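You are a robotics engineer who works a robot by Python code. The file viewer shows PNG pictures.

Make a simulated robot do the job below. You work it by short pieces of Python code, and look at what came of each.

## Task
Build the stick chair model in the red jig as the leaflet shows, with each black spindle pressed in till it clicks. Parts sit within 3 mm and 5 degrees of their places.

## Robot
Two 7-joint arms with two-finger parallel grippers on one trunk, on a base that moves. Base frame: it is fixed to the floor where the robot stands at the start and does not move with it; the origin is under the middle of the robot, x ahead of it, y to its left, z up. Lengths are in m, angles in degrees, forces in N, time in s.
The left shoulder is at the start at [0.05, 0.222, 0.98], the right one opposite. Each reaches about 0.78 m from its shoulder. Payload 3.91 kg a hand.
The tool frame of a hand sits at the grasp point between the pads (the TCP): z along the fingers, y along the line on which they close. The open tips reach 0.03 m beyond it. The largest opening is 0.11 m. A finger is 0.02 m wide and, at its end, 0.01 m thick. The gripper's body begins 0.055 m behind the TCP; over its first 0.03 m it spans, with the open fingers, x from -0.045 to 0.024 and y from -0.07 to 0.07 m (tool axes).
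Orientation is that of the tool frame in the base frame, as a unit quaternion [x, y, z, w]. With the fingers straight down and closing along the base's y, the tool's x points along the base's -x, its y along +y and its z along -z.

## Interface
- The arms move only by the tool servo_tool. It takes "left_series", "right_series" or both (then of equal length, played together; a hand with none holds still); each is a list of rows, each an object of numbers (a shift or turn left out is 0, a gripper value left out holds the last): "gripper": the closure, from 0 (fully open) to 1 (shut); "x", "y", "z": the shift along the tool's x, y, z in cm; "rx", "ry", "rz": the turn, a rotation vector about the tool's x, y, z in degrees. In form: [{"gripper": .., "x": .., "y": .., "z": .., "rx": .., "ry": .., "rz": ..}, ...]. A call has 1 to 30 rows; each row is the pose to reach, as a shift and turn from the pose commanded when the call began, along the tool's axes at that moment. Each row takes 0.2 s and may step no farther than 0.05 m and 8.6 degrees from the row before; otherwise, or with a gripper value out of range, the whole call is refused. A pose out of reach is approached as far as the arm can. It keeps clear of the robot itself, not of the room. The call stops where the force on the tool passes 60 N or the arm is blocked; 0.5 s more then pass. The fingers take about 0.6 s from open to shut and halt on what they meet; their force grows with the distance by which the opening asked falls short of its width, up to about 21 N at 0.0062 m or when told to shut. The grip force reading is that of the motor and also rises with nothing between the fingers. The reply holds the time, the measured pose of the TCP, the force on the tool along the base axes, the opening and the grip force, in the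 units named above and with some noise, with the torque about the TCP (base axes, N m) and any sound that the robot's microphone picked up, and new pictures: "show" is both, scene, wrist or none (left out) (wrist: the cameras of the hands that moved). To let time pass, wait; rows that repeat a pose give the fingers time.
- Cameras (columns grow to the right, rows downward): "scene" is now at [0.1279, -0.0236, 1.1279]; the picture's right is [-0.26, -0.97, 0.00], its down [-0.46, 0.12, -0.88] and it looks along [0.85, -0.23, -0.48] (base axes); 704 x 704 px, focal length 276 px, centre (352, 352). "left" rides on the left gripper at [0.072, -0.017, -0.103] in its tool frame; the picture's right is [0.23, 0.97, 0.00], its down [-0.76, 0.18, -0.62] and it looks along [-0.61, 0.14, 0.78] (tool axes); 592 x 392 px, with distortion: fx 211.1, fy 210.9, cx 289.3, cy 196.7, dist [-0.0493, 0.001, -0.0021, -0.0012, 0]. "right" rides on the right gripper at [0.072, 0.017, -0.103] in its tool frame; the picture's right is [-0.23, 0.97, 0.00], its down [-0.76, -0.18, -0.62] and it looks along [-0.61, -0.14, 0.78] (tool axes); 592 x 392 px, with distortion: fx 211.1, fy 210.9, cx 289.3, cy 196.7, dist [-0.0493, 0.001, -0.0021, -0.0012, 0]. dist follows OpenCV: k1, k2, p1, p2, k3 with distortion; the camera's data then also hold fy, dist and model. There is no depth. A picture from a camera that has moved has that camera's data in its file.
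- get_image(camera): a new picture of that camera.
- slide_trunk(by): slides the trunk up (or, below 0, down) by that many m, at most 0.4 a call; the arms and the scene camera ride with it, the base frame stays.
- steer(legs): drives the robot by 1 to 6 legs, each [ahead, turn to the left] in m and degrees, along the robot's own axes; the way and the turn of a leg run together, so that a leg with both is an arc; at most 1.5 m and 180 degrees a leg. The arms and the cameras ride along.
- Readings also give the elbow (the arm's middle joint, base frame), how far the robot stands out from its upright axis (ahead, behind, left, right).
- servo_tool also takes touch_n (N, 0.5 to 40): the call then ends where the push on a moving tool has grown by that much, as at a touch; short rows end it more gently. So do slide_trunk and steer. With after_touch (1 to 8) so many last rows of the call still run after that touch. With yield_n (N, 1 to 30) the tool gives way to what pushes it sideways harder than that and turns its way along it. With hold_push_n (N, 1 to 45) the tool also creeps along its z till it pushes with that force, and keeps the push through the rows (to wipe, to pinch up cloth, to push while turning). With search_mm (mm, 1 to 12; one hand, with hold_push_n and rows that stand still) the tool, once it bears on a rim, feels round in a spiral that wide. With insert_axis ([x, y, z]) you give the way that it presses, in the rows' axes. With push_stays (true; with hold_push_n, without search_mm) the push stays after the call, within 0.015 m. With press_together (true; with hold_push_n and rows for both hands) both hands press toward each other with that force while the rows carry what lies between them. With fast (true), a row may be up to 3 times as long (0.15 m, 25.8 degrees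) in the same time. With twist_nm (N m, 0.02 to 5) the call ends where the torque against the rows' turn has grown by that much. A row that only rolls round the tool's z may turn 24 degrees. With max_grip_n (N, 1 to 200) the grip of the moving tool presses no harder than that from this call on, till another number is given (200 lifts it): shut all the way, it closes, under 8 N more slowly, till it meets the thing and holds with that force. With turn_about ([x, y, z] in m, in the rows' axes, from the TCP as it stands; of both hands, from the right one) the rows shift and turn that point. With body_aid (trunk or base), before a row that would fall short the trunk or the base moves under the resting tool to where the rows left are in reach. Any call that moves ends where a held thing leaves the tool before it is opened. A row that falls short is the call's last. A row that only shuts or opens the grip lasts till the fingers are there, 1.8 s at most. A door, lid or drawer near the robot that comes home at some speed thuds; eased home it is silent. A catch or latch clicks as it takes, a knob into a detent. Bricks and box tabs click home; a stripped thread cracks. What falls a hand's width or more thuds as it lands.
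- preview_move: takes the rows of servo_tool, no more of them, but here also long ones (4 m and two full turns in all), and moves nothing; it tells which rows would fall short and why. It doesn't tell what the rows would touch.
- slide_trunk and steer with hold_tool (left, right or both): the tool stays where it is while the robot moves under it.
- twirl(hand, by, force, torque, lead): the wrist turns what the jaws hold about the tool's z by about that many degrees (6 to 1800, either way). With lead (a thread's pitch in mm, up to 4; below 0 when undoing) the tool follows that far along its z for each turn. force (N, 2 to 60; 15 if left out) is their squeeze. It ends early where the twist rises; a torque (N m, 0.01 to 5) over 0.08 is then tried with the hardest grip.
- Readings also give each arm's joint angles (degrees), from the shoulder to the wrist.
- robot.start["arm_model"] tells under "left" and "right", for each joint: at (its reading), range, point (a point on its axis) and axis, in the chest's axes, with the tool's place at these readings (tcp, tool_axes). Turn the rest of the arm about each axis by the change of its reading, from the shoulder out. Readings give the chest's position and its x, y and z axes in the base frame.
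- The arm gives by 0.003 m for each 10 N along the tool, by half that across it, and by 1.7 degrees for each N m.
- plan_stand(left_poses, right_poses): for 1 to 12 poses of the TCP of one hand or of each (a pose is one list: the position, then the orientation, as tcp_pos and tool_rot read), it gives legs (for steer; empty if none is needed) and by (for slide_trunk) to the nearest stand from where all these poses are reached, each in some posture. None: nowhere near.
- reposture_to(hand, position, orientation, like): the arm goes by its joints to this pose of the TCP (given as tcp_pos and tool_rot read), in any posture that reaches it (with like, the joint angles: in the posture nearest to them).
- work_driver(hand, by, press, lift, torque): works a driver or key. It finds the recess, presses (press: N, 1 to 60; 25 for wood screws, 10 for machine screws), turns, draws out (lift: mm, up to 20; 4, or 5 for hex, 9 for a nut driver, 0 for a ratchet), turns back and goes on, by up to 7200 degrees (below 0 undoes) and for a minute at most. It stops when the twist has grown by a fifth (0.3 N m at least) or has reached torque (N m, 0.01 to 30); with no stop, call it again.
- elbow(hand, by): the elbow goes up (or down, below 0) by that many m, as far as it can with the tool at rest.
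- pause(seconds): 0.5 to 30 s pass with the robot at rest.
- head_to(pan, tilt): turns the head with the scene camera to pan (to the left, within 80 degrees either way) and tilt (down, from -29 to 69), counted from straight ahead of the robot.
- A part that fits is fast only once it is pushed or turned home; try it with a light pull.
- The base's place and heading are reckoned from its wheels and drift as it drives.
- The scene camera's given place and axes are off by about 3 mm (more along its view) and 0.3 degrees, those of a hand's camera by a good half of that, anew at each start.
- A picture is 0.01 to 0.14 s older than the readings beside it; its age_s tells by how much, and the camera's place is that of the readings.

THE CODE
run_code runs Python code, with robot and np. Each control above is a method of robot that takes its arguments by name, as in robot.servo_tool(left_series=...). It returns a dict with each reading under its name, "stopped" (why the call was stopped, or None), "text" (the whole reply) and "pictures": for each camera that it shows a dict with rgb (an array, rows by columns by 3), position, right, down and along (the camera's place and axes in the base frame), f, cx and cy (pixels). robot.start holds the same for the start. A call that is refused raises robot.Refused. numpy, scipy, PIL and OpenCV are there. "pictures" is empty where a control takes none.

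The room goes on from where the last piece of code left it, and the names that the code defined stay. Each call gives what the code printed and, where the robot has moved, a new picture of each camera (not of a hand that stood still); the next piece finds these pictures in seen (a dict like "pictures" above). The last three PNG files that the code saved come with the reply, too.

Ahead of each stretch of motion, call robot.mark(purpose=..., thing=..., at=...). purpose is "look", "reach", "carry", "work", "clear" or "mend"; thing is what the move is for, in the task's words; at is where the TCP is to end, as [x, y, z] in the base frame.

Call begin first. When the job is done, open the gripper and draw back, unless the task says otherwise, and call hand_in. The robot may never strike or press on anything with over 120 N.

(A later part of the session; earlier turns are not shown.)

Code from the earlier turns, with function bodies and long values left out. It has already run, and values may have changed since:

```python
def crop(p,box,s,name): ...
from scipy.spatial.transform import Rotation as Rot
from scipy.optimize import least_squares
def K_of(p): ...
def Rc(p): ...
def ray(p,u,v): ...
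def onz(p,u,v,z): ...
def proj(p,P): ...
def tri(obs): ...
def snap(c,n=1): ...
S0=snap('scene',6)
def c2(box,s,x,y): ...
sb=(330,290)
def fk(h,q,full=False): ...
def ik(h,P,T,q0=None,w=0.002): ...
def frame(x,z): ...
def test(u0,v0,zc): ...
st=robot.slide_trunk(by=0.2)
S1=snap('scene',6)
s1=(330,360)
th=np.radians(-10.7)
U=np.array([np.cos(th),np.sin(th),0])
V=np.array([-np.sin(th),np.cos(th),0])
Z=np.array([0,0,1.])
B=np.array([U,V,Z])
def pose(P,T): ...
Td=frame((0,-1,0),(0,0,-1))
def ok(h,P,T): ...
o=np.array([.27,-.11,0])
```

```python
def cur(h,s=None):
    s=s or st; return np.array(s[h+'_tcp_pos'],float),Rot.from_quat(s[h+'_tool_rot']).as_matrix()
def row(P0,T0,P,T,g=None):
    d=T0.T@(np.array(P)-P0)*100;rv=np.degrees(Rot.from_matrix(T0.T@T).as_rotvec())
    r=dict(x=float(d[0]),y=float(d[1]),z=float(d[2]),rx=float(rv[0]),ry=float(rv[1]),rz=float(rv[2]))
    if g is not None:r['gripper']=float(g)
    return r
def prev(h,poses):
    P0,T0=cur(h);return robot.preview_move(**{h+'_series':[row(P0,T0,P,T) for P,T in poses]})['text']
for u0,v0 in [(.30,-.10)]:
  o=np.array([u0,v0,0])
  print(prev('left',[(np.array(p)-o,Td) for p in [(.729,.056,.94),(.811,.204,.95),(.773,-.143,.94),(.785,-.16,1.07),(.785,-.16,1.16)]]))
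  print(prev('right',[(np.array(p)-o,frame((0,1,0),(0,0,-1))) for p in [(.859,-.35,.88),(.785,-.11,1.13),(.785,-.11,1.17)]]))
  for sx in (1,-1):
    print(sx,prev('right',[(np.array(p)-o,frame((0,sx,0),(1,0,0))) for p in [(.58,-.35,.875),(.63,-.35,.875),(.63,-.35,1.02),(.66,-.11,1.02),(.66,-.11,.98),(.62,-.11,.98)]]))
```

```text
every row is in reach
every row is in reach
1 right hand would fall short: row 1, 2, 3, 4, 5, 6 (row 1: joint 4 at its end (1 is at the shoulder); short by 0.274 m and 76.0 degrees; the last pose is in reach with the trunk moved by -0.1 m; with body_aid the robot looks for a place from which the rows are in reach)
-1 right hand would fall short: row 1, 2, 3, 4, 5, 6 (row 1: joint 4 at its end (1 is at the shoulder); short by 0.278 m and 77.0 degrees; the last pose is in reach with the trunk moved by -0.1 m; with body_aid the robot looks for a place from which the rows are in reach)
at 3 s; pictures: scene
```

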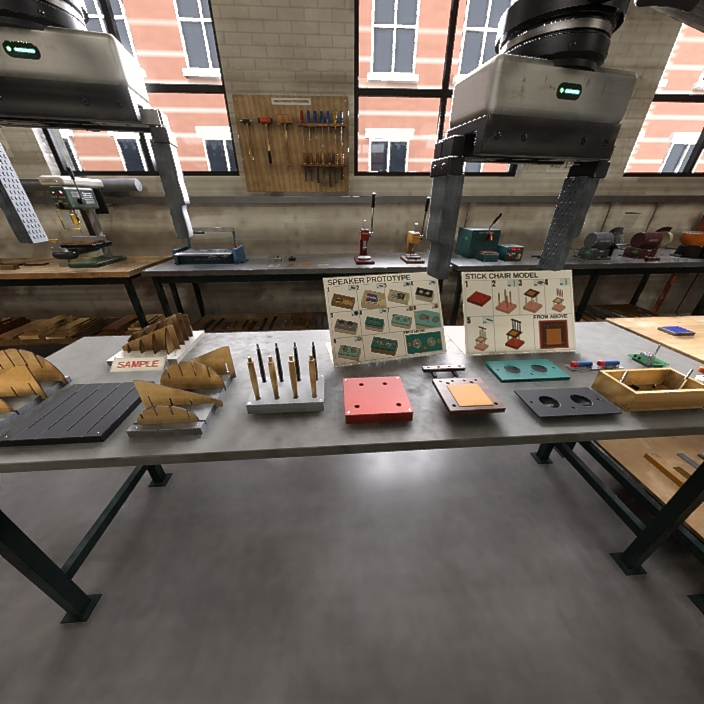

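```python
def slerp(T0,T1,t): return T0@Rot.from_rotvec(Rot.from_matrix(T0.T@T1).as_rotvec()*t).as_matrix()
for u0,v0 in [(.28,-.10),(.265,-.10),(.25,-.11)]:
  o=np.array([u0,v0,0]);print('---',u0,v0)
  print(prev('left',[(np.array(p)-o,Td) for p in [(.729,.056,.94),(.811,.204,.95),(.773,-.143,.94),(.785,-.16,1.07),(.785,-.16,1.16)]]))
  print(prev('right',[(np.array(p)-o,frame((0,1,0),(0,0,-1))) for p in [(.859,-.35,.88),(.785,-.11,1.13),(.785,-.11,1.17)]]))
  for sx in (1,-1):
    Ts=frame((0,sx,0),(1,0,0));P0,T0=cur('right')
    print(sx,prev('right',[(np.array([.45,-.35,1.12]),slerp(T0,Ts,.5)),(np.array([.40,-.33,.98]),Ts)]+[(np.array(p)-o,Ts) for p in [(.58,-.35,.875),(.63,-.35,.875),(.63,-.35,.92),(.66,-.25,1.01),(.66,-.11,1.01),(.66,-.11,.98),(.62,-.11,.98)]]))
```

```text
--- 0.28 -0.1
every row is in reach
every row is in reach
1 right hand would fall short: row 2, 3, 4, 5, 6, 7, 8, 9 (row 2: joint 3, 5 at its end (1 is at the shoulder); short by 0.056 m and 22.0 degrees; the last pose is in reach with the trunk moved by -0.1 m; with body_aid the robot looks for a place from which the rows are in reach)
-1 right hand would fall short: row 2, 3, 4, 5, 6, 7, 8, 9 (row 2: joint 4, 5 at its end (1 is at the shoulder); short by 0.092 m and 36.0 degrees; another posture of the arm reaches the last pose; with body_aid the robot looks for a place from which the rows are in reach)
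--- 0.265 -0.1
every row is in reach
every row is in reach
1 right hand would fall short: row 2, 3, 4, 5, 6, 7, 8, 9 (row 2: joint 3, 5 at its end (1 is at the shoulder); short by 0.056 m and 22.0 degrees; the last pose is in reach with the trunk moved by -0.05 m; with body_aid the robot looks for a place from which the rows are in reach)
-1 right hand would fall short: row 2, 3, 4, 5, 6, 7, 8, 9 (row 2: joint 4, 5 at its end (1 is at the shoulder); short by 0.092 m and 36.0 degrees; another posture of the arm reaches the last pose; with body_aid the robot looks for a place from which the rows are in reach)
--- 0.25 -0.11
every row is in reach
every row is in reach
1 right hand would fall short: row 2, 3, 4, 5, 6, 7, 8, 9 (row 2: joint 3, 5 at its end (1 is at the shoulder); short by 0.056 m and 22.0 degrees; the last pose is in reach with the trunk moved by -0.05 m; with body_aid the robot looks for a place from which the rows are in reach)
-1 right hand would fall short: row 2, 3, 4, 5, 6, 7, 8, 9 (row 2: joint 4, 5 at its end (1 is at the shoulder); short by 0.092 m and 36.0 degrees; another posture of the arm reaches the last pose; with body_aid the robot looks for a place from which the rows are in reach)
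at 3 s; pictures: scene
```

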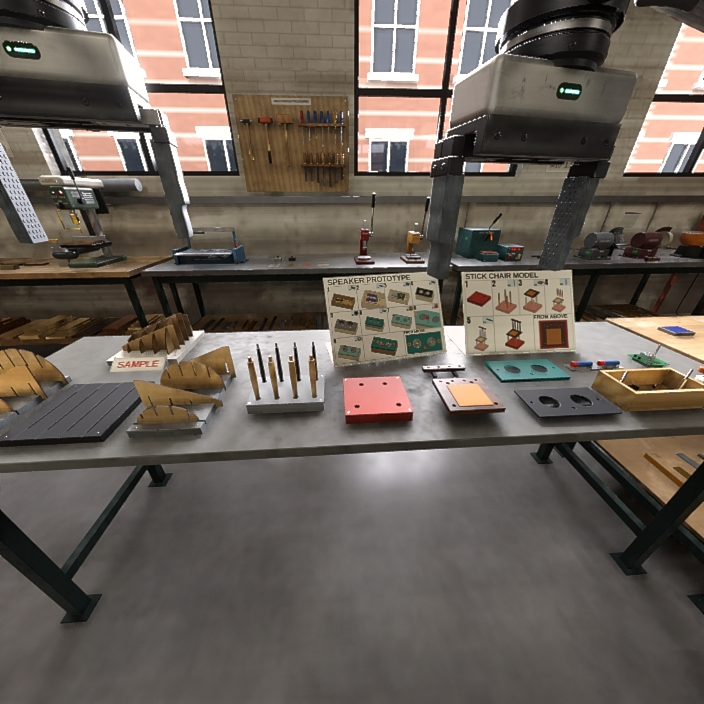

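```python
def sim(legs,x=-0.0025,y=0,h=0.0):
    for d,a in legs:
        a=np.radians(a);c=d*np.sinc(a/2/np.pi);x+=c*np.cos(h+a/2);y+=c*np.sin(h+a/2);h+=a
    return np.array([x,y,np.degrees(h)])
G=U*.275+V*-.10
mk=lambda p:[[0.06,float(p[0])],[float(p[1]),0.],[0.06,float(-10.7-p[0])]]
s=least_squares(lambda p:sim(mk(p))[:2]-G[:2],[-35,.18]);legs=mk(s.x);print(legs)
robot.mark(purpose='reach',thing='stand at the red jig',at=[float(x) for x in G+U*.45+V*.117+Z*1.328])
st=robot.steer(legs=legs);print(st['text'])
S2=snap('scene',4)
robot.mark(purpose='look',thing='red jig and chair parts',at=[float(x) for x in st['left_tcp_pos']])
st=robot.head_to(pan=0,tilt=45);print(st['text'])
S3=snap('scene',6);L3=snap('left',6);R3=snap('right',6)
```

```text
[[0.06, -36.647619875277485], [0.1790774768295007, 0.0], [0.06, 25.947619875277486]]
time_s: 7.8
left_tcp_pos: [0.7171, -0.1181, 1.3318]
left_tool_rot: [0.093, 0.996, 0.0, 0.0]
left_ft_force: [0.2, 0.4, -0.5]
left_moment: [0.0, -0.01, -0.01]
left_finger_gap: 0.11
left_grip_force: 0.1
left_joint angles: [136.0, 15.6, -101.8, 56.0, -52.7, 115.2, -135.8]
left_elbow: [0.5591, 0.0803, 1.3866]
right_tcp_pos: [0.5457, -0.4286, 1.3038]
right_tool_rot: [0.092, 0.996, 0.0, 0.0]
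right_ft_force: [1.0, -0.7, 0.2]
right_moment: [-0.02, -0.03, -0.05]
right_finger_gap: 0.1096
right_grip_force: 0.1
right_joint angles: [144.3, 45.6, -99.5, 94.6, -48.0, 115.3, -124.5]
right_elbow: [0.353, -0.5983, 1.3627]
trunk travel left (down, up): [-0.422, 0.061]
robot x, y, heading: [0.2529, -0.1479, -10.8]
stands out: [0.498, 0.293, 0.353, 0.488]
chest position: [0.2546, -0.1515, 1.1805]
chest axes: [[0.9828, -0.1849, -0.0002], [0.1849, 0.9828, -0.0002], [0.0002, 0.0002, 1.0]]
head pan, tilt: [-15.0, 28.5]
time_s: 9.0
left_tcp_pos: [0.717, -0.1181, 1.332]
left_tool_rot: [0.093, 0.996, 0.0, 0.0]
left_ft_force: [0.5, -0.4, -0.3]
left_moment: [-0.01, 0.05, -0.01]
left_finger_gap: 0.11
left_grip_force: 0.0
left_joint angles: [136.0, 15.6, -101.8, 56.0, -52.7, 115.2, -135.8]
left_elbow: [0.5591, 0.0803, 1.3866]
right_tcp_pos: [0.5457, -0.4288, 1.3038]
right_tool_rot: [0.092, 0.996, 0.0, 0.0]
right_ft_force: [-0.5, 0.4, 0.4]
right_moment: [0.0, -0.01, -0.01]
right_finger_gap: 0.1096
right_grip_force: 0.0
right_joint angles: [144.3, 45.6, -99.5, 94.6, -48.0, 115.3, -124.5]
right_elbow: [0.353, -0.5983, 1.3627]
trunk travel left (down, up): [-0.422, 0.061]
robot x, y, heading: [0.253, -0.1479, -10.7]
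stands out: [0.498, 0.293, 0.353, 0.488]
chest position: [0.2545, -0.1517, 1.1805]
chest axes: [[0.9828, -0.1846, 0.0], [0.1846, 0.9828, 0.0], [0.0, 0.0, 1.0]]
head pan, tilt: [0.0, 45.1]
at 9 s; pictures: scene, right, left
```

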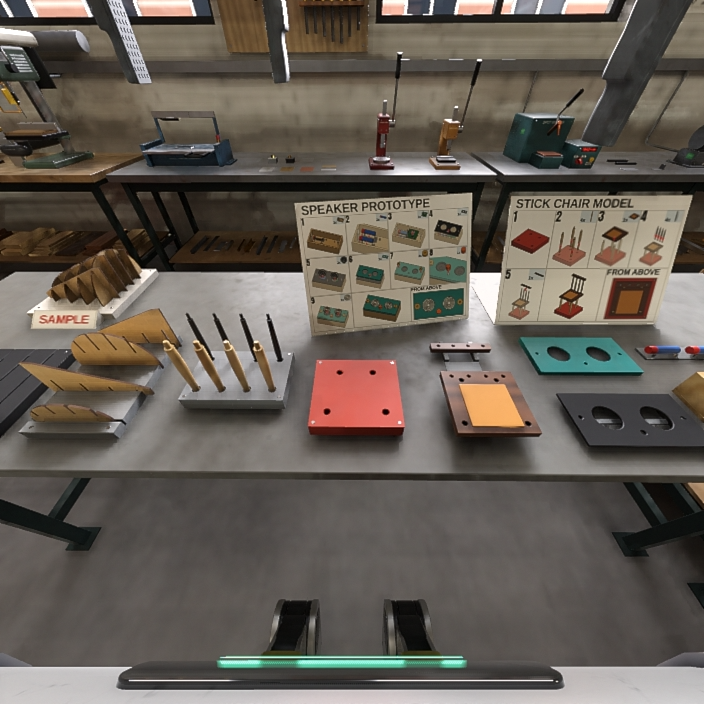

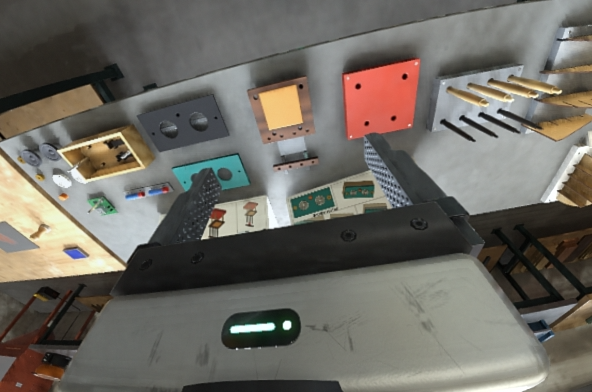

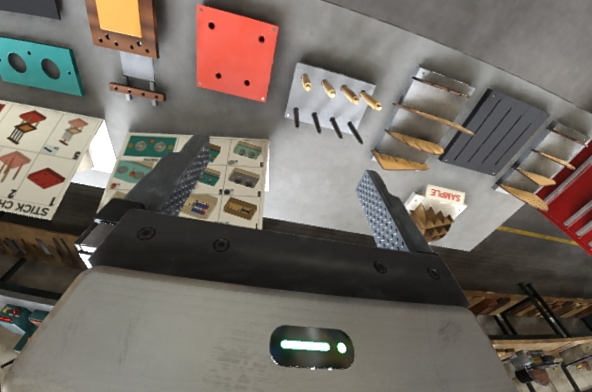

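```python
crop(S3,(150,300,410,440),6,'a.png')
crop(L3,(190,0,390,150),7,'b.png')
crop(R3,(335,50,575,150),6,'c.png')
```

```text
at 9 s; pictures: a.png, b.png, c.png
```

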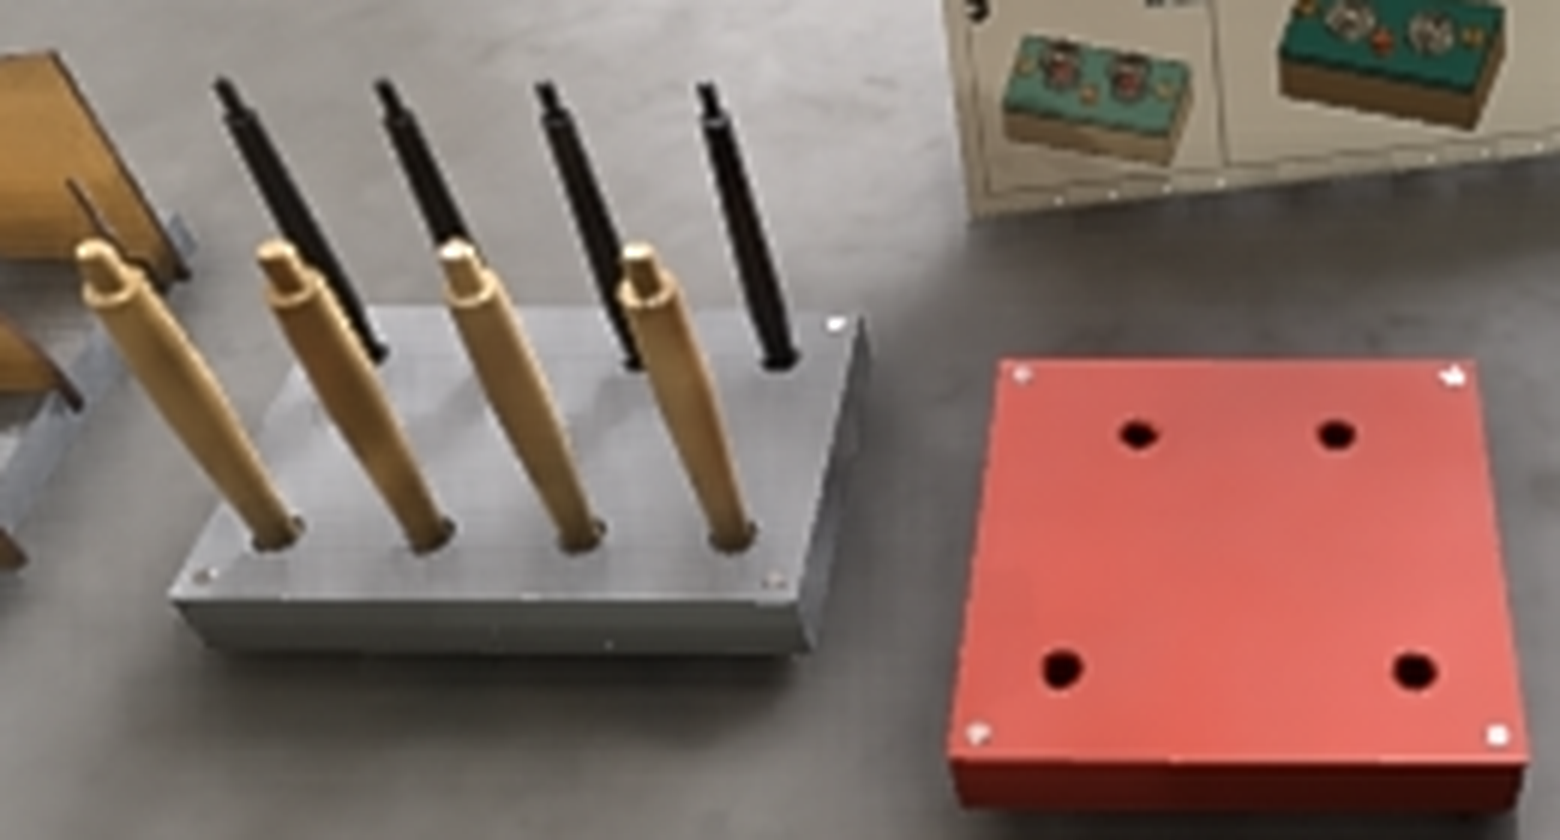

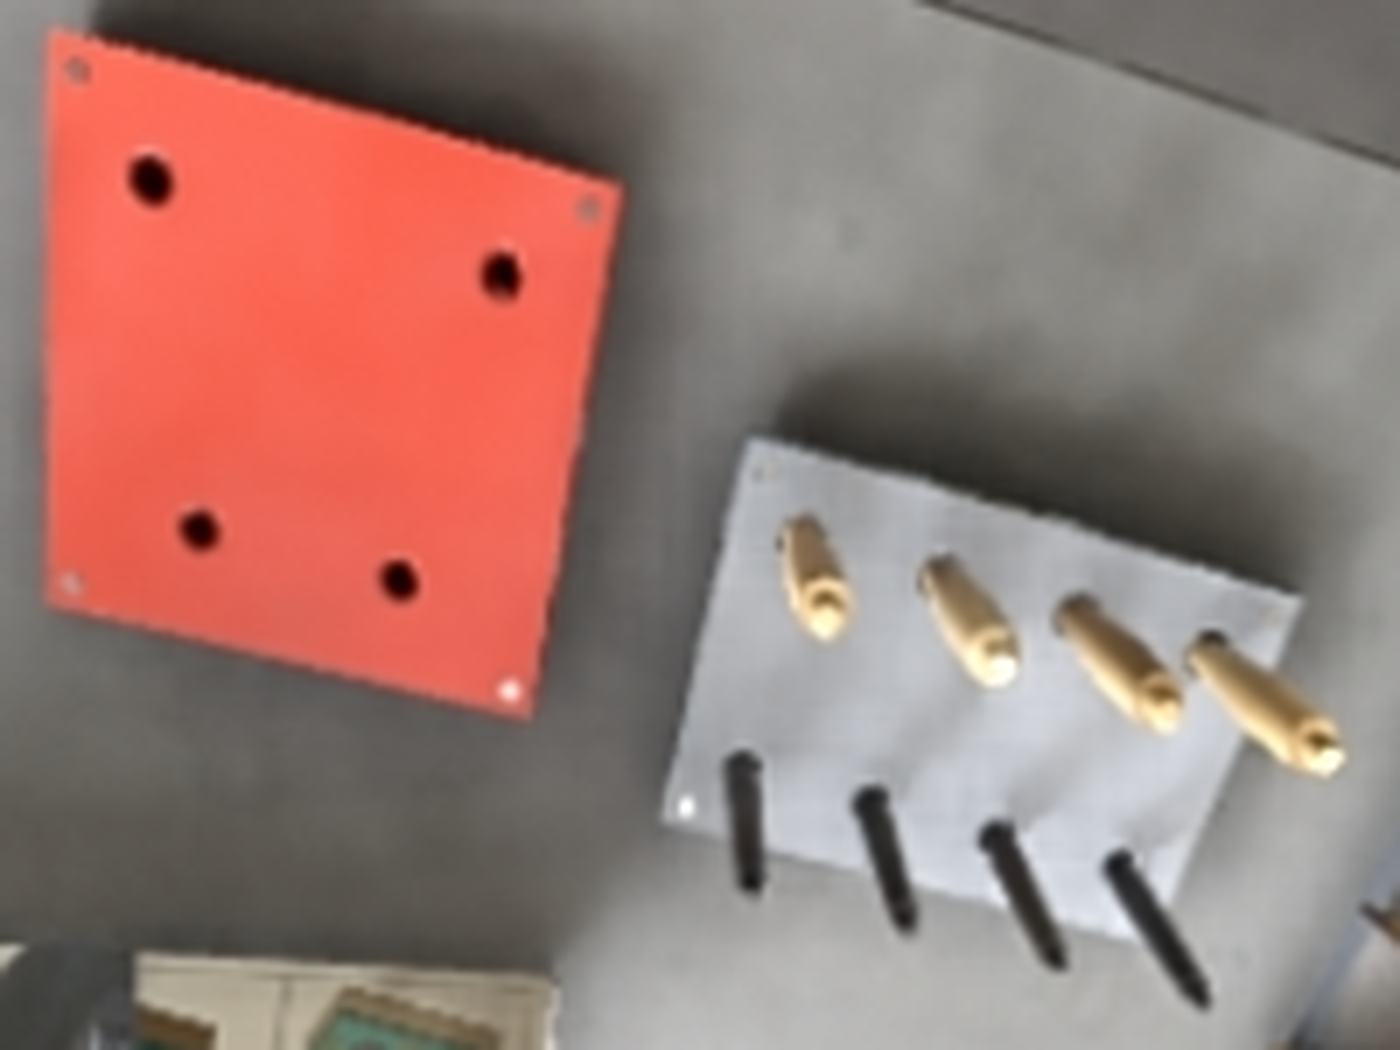

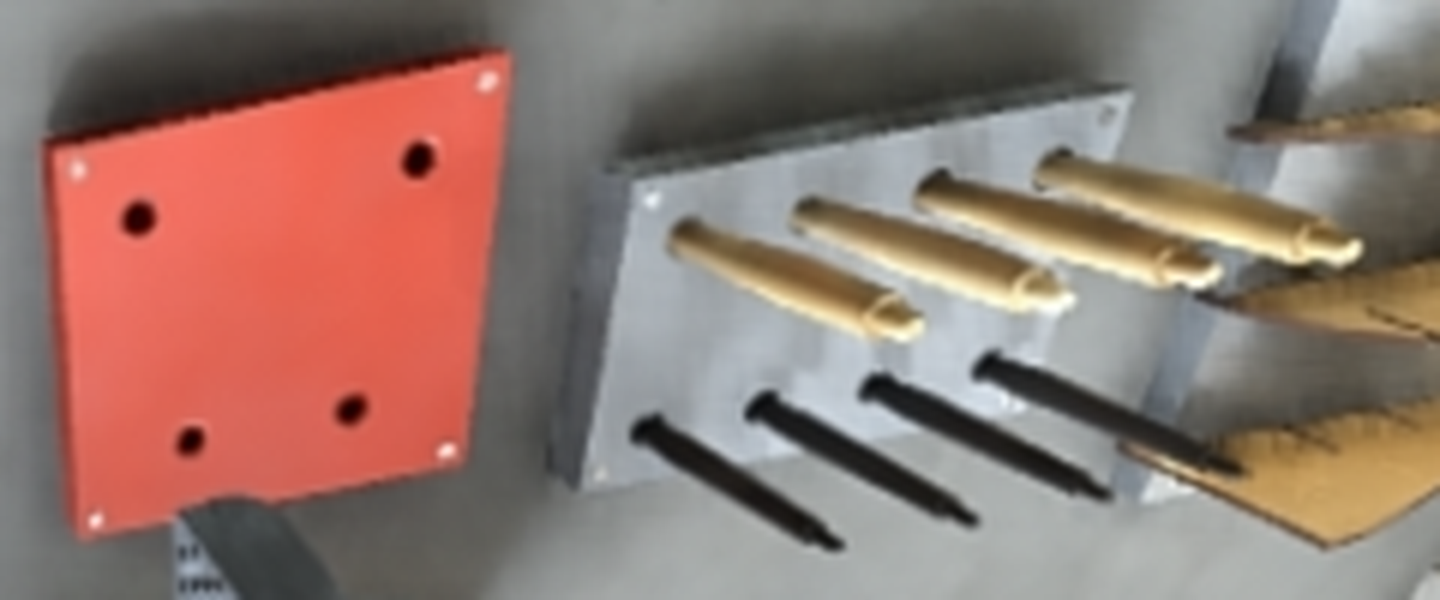

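```python
crop(S3,(490,190,700,330),7,'d.png')
crop(S3,(420,335,550,445),9,'e.png')
```

```text
at 9 s; pictures: d.png, e.png
```

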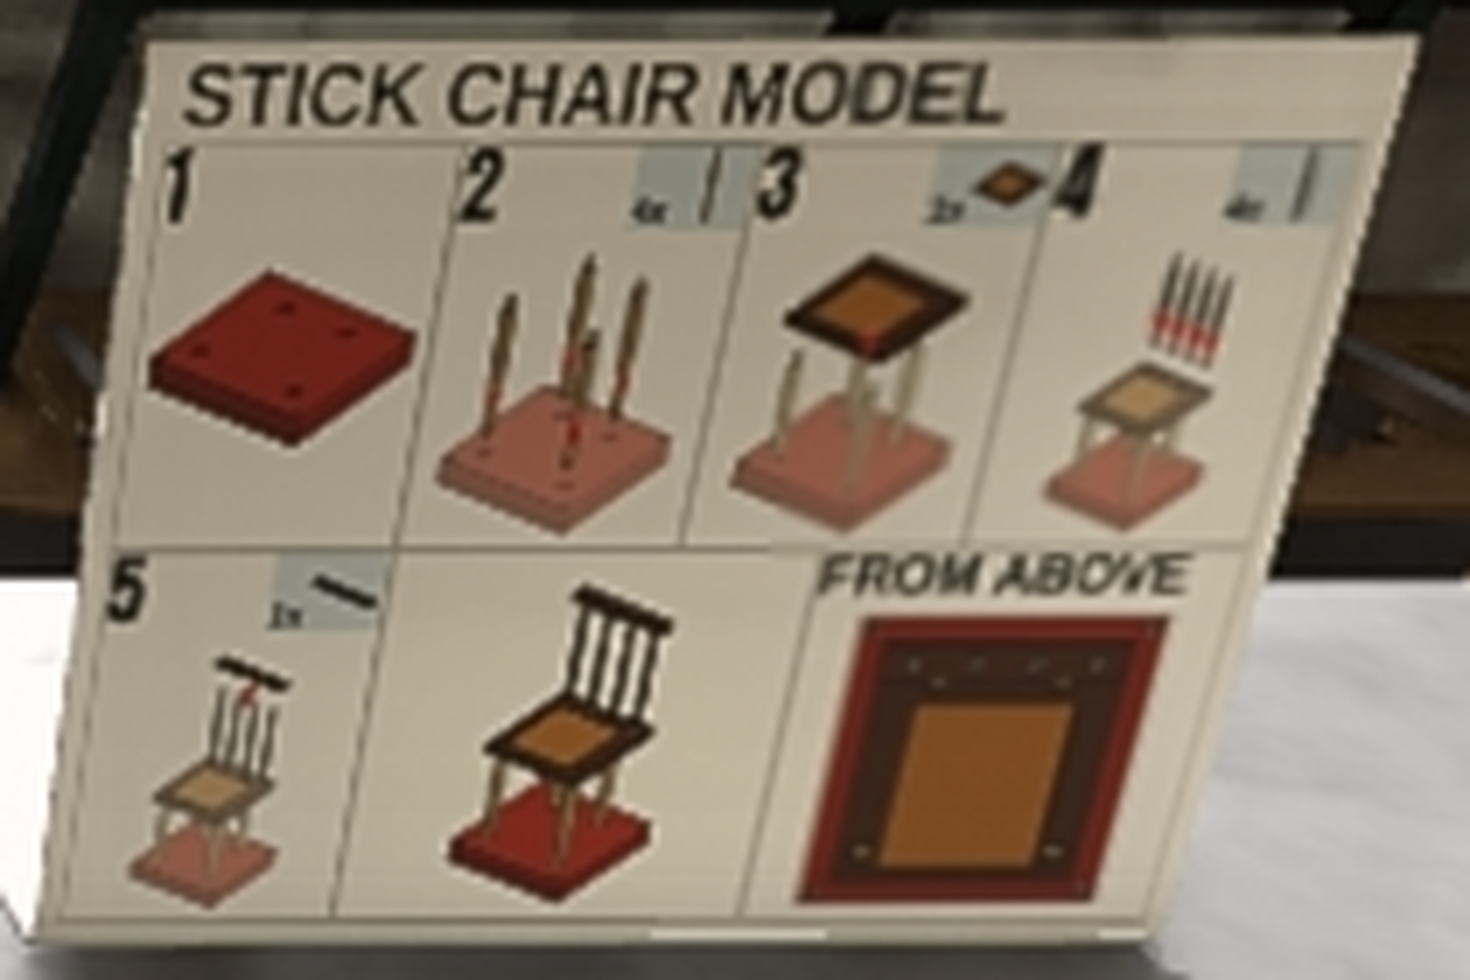

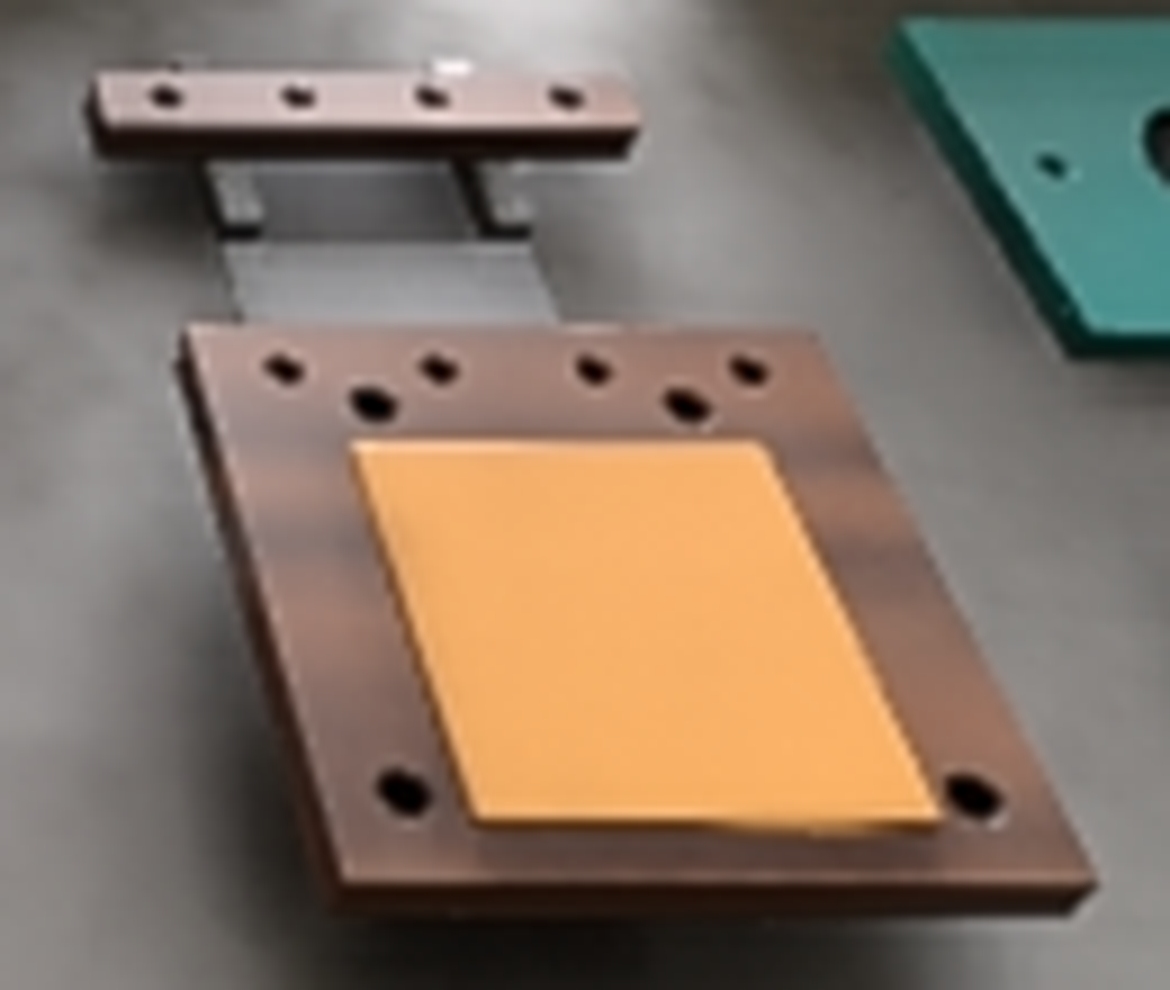

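```python
OBS={} # name -> list of (pic,u,v)
for p,c in [(S3,'scene'),(L3,'left'),(R3,'right'),(S2,'scene')]: p['cam']=c
def add(n,p,box,s,xy): OBS.setdefault(n,[]).append((p,*c2(box,s,*xy)))
D={'jFL':((1062,668),(501,275),(418,159)),'jFR':((1414,671),(151,180),(138,218)),'jBL':((1138,434),(399,581),(351,409)),'jBR':((1336,435),(199,530),(190,440)),
'kFL':((978,734),(588,208),(488,80)),'kFR':((1497,736),(77,69),(77,168)),'kBL':((1021,375),(510,690),(447,451)),'kBR':((1453,376),(70,583),(95,520)),
'rkBR':((835,323),(686,805),(599,472)),'rkFR':((773,580),(763,472),(652,199)),'rkFL':((204,576),(1266,616),(1106,113)),
'L1':((92,250),(1328,758),(1351,248)),'L2':((273,252),(1165,714),(1209,270)),'L3':((456,252),(1001,667),(1063,297)),'L4':((638,254),(826,620),(912,326)),
'S1':((222,83),(1204,1002),(1240,469)),'S2':((382,85),(1060,965),(1107,495)),'S3':((544,88),(908,928),(973,520)),'S4':((706,89),(752,888),(839,546)),
'l1':((277,533),(1210,652),(1055,169)),'l2':((429,534),(1077,615),(937,190)),'l3':((580,535),(940,577),(813,217)),'l4':((732,536),(798,537),(688,238)),
's1':((370,350),(1119,865),(989,366)),'s3':((640,357),(871,801),(762,406)),'s4':((779,356),(743,765),(647,429))}
for n,(a,b,c) in D.items():
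    add(n,S3,(150,300),6,a);add(n,L3,(190,0),7,b);add(n,R3,(335,50),6,c)
    X,e=tri(OBS[n]);print(n,B@X,e)
```

```text
jFL [ 0.6803 -0.0569  0.8631] [array([1.2, 0.6]), array([0. , 0.7]), array([ 1. , -0.4])]
jFR [ 0.6792 -0.1655  0.8633] [array([1.3, 0.6]), array([0.2, 0.8]), array([ 0.9, -0.3])]
jBL [ 0.7756 -0.0775  0.8628] [array([1.1, 0.4]), array([0.2, 0.5]), array([ 0.8, -0.2])]
jBR [ 0.7746 -0.1466  0.8632] [array([1.2, 0.5]), array([0.2, 0.5]), array([ 0.8, -0.1])]
kFL [ 0.657  -0.0333  0.8643] [array([1.1, 0.4]), array([0. , 0.8]), array([ 0.9, -0.5])]
kFR [ 0.6562 -0.1881  0.8641] [array([1.3, 0.6]), array([0.2, 0.9]), array([ 0.9, -0.3])]
kBL [ 0.8029 -0.0342  0.8637] [array([1. , 0.4]), array([0.1, 0.6]), array([ 0.8, -0.3])]
kBR [ 0.8012 -0.1898  0.8651] [array([1.1, 0.4]), array([0.2, 0.6]), array([ 0.7, -0.3])]
rkBR [0.8284 0.0368 0.8635] [array([1. , 0.7]), array([-0.1,  0.4]), array([ 1. , -0.1])]
rkFR [0.7139 0.0381 0.8631] [array([1.3, 0.3]), array([0.4, 0.3]), array([ 0.8, -0.2])]
rkFL [0.7146 0.2221 0.8632] [array([1.2, 0.6]), array([-0. ,  0.3]), array([ 1.1, -0.2])]
L1 [0.7319 0.2064 0.991 ] [array([0.6, 0.6]), array([-0.3,  0.3]), array([ 1. , -0.2])]
L2 [0.7316 0.1559 0.9904] [array([1.1, 0.6]), array([0.2, 0.1]), array([1. , 0.1])]
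L3 [0.7313 0.1056 0.9906] [array([0.9, 0.7]), array([-0. ,  0.2]), array([1., 0.])]
L4 [0.7313 0.0552 0.9902] [array([1.2, 0.5]), array([0.2, 0.3]), array([ 1. , -0.1])]
S1 [0.8117 0.2056 0.9873] [array([0.8, 0.6]), array([-0.1,  0.1]), array([0.9, 0.2])]
S2 [0.8118 0.1558 0.9865] [array([1. , 0.6]), array([-0.1,  0.4]), array([ 1.1, -0.2])]
S3 [0.8117 0.1054 0.986 ] [array([1. , 0.4]), array([0.1, 0.4]), array([ 0.8, -0.3])]
S4 [0.8106 0.0546 0.987 ] [array([0.9, 0.1]), array([0.2, 0.5]), array([ 0.6, -0.5])]
l1 [0.7318 0.2065 0.8636] [array([0.5, 0.5]), array([-0.6,  0.7]), array([ 1.1, -0.6])]
l2 [0.7312 0.1557 0.8647] [array([0.6, 0.3]), array([-0.2,  0.5]), array([ 0.7, -0.5])]
l3 [0.7315 0.1053 0.8645] [array([0.9, 0. ]), array([-0. ,  0.7]), array([ 0.7, -0.9])]
l4 [0.7305 0.0544 0.865 ] [array([1.2, 0.1]), array([0.3, 0.6]), array([ 0.7, -0.6])]
s1 [0.8113 0.2034 0.8666] [array([0.4, 0.8]), array([-0.7,  0.6]), array([ 1.3, -0.4])]
s3 [0.8108 0.1046 0.8642] [array([1.1, 0.5]), array([-0.1,  0.5]), array([ 1. , -0.3])]
s4 [0.8096 0.0537 0.8657] [array([1. , 0.6]), array([-0.3,  0.8]), array([ 1.2, -0.6])]
at 9 s; pictures: none, as the robot has not moved
```

```python
def W(u,v,z): return U*u+V*v+Z*z
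TL=frame(-V,-Z)
def gp(gap): return 1-gap/0.11
def plan(h,wps,T=None,g=None,step=0.035,rad=0.03,rot=(0,1),gr=(0,1),n=None,P0=None,T0=None):
    if P0 is None: P0,T0=cur(h)
    T=T0 if T is None else T
    pts=[P0]+[np.array(w,float) for w in wps];d=[pts[0]]
    for i in range(1,len(pts)-1):
        a,b,c=pts[i-1:i+2];la,lc=np.linalg.norm(a-b),np.linalg.norm(c-b)
        r=rad[i-1] if hasattr(rad,'__len__') else rad
        p=b+(a-b)/la*min(r,la*.5);q=b+(c-b)/lc*min(r,lc*.5)
        d+=[(1-t)**2*p+2*t*(1-t)*b+t*t*q for t in np.linspace(0,1,12)]
    d=np.array(d+[pts[-1]]);s=np.r_[0,np.cumsum(np.linalg.norm(np.diff(d,axis=0),axis=1))]+np.arange(len(d))*1e-9
    ang=np.degrees(Rot.from_matrix(T0.T@T).magnitude())
    n=n or min(30,max(2,int(np.ceil(max(s[-1]/step,ang/8./(rot[1]-rot[0]))*1.3))))
    g0=gp(st[h+'_finger_gap']);rows=[]
    for k in range(1,n+1):
        t=k/n;e=.4*t+.6*(3*t*t-2*t**3)
        P=np.array([np.interp(e*s[-1],s,d[:,j]) for j in range(3)])
        f=np.clip((e-rot[0])/(rot[1]-rot[0]),0,1);fg=np.clip((e-gr[0])/(gr[1]-gr[0]),0,1)
        rows.append(row(P0,T0,P,slerp(T0,T,f),None if (g is None or fg<=0) else np.clip(g0+(g-g0)*fg,0,1)))
    return rows
def rep(h,s=None):
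    s=s or st;P,T=cur(h,s)
    print(h,'t',s['time_s'],'uvz',B@P,'zaxis',B@T[:,2],'xaxis',B@T[:,0],'F',B@np.array(s[h+'_ft_force']),'M',B@np.array(s[h+'_moment']),'gap',s[h+'_finger_gap'],'grip',s[h+'_grip_force'],'stop',s['stopped'])
    std=('time_s','left_','right_','trunk','robot x','stands','chest','head')
    for l in s['text'].split('\n'):
        if not l.startswith(std) or 'mean' in l: print('   >',l)
def servo(h,rows,**k):
    global st
    st=robot.servo_tool(**{h+'_series':rows},**k);rep(h);return st
def mark(p,t,at): robot.mark(purpose=p,thing=t,at=[round(float(x),4) for x in at])
def shot(c,n=5):
    p=snap(c,n);p['cam']=c
    if c!='scene':p['tcp']=cur(c)
    return p
tgt=W(.731,.0555,1.04)
rows=plan('left',[tgt+Z*.06,tgt],TL,gp(.04),step=.045,rot=(0,.9));print(len(rows))
print(robot.preview_move(left_series=rows)['text'])
mark('reach','first leg',tgt)
servo('left',rows);print(st['left_joint angles'],st['chest position'])
L4=shot('left');S4=shot('scene');R4=shot('right')
crop(L4,(0,0,592,392),2.6,'a.png')
```

```text
17
every row is in reach
left t 12.9 uvz [0.7317 0.055  1.0382] zaxis [-0.0031  0.0025 -1.    ] xaxis [ 0.0013 -1.     -0.0026] F [ 0.106  -1.0994 -0.4   ] M [ 0.0154 -0.0276  0.02  ] gap 0.0389 grip 0.0 stop None
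   > left joints allow a turn about the tool's z of: [140.0, -220.0]
[123.3, 31.5, -126.2, 98.2, -63.1, 71.1, -37.0] [0.2545, -0.1517, 1.1803]
at 13 s; pictures: scene, left, a.png
```

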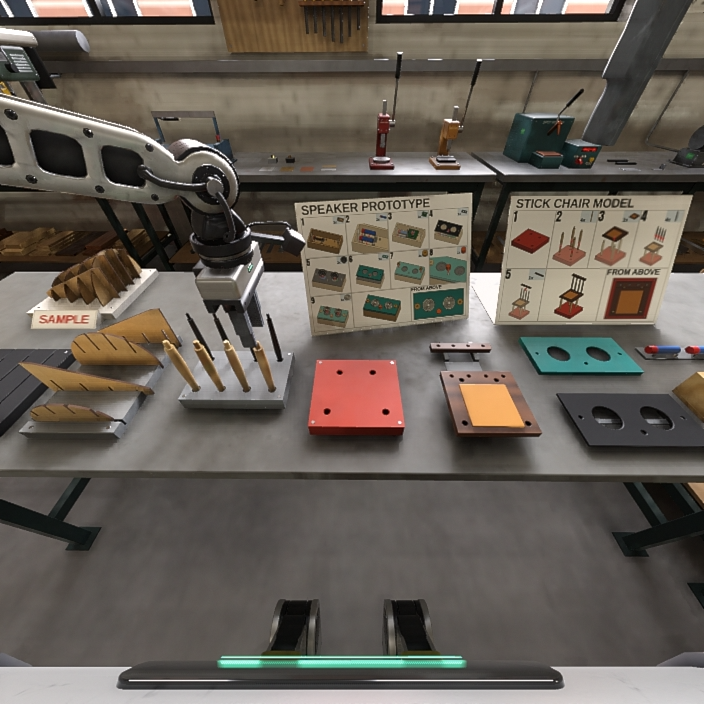

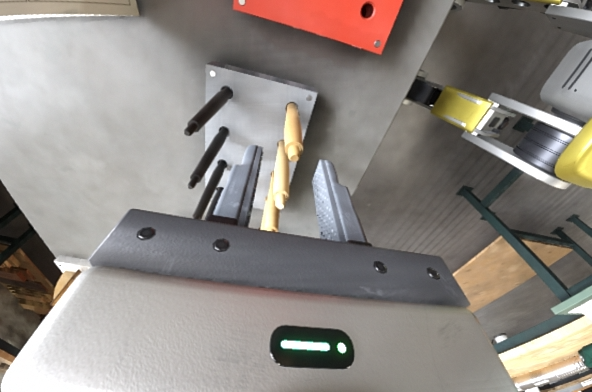

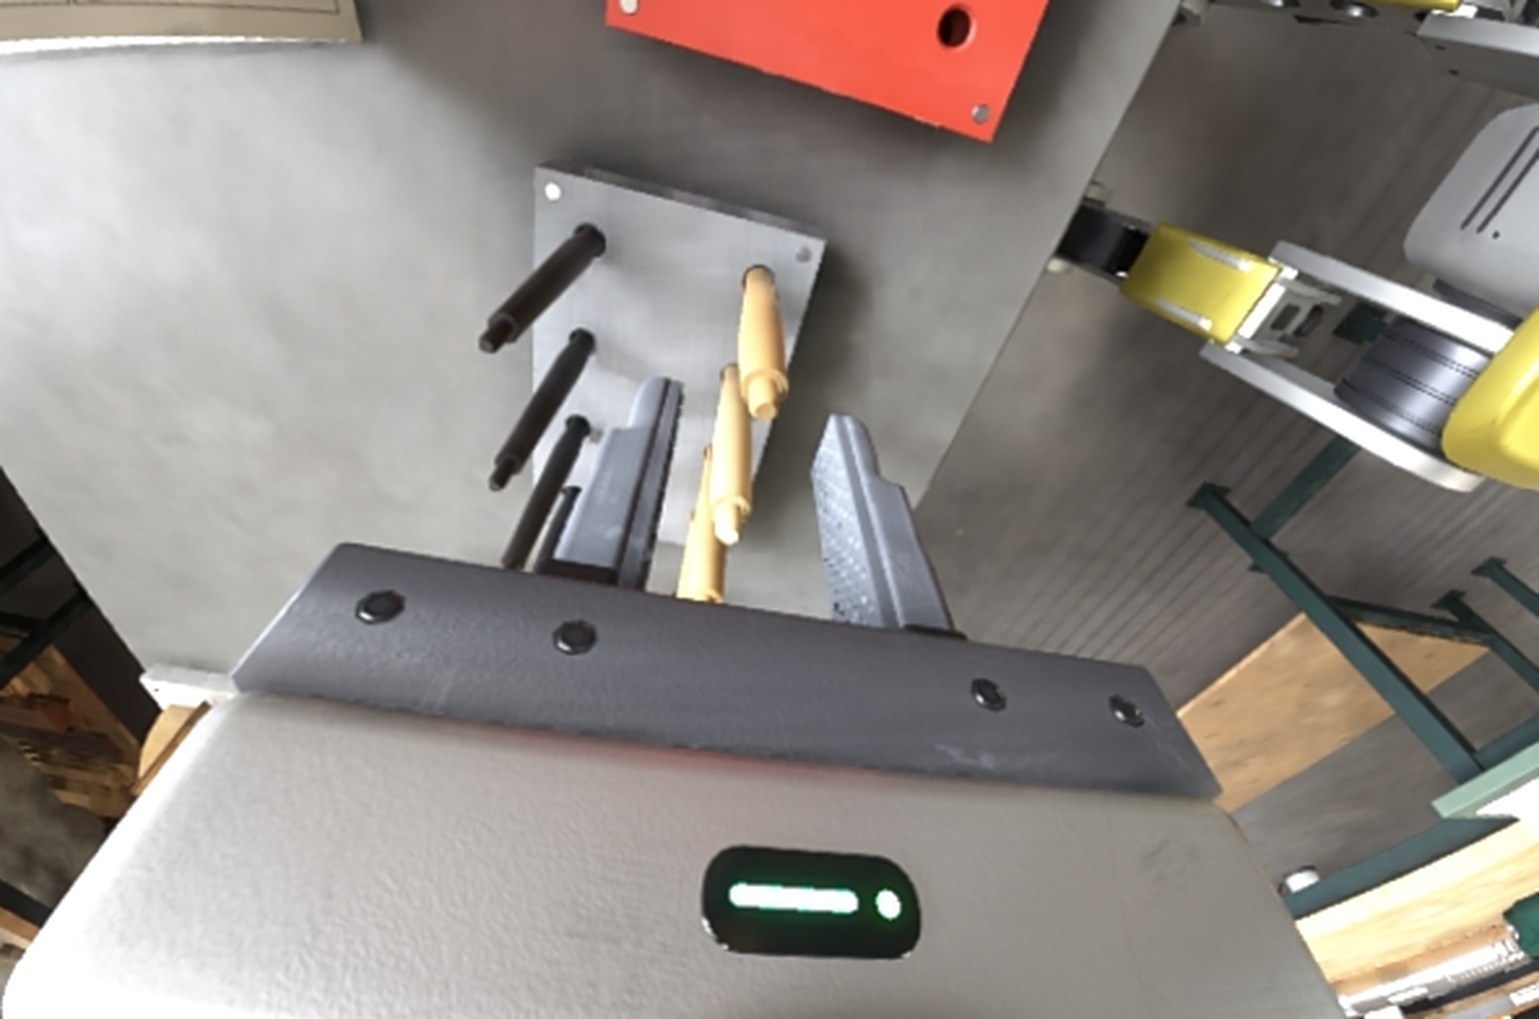

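```python
crop(L4,(175,0,395,220),6,'a.png')
crop(S4,(200,270,320,410),8,'b.png')
crop(R4,(420,60,592,240),6,'c.png')
```

```text
at 13 s; pictures: a.png, b.png, c.png
```

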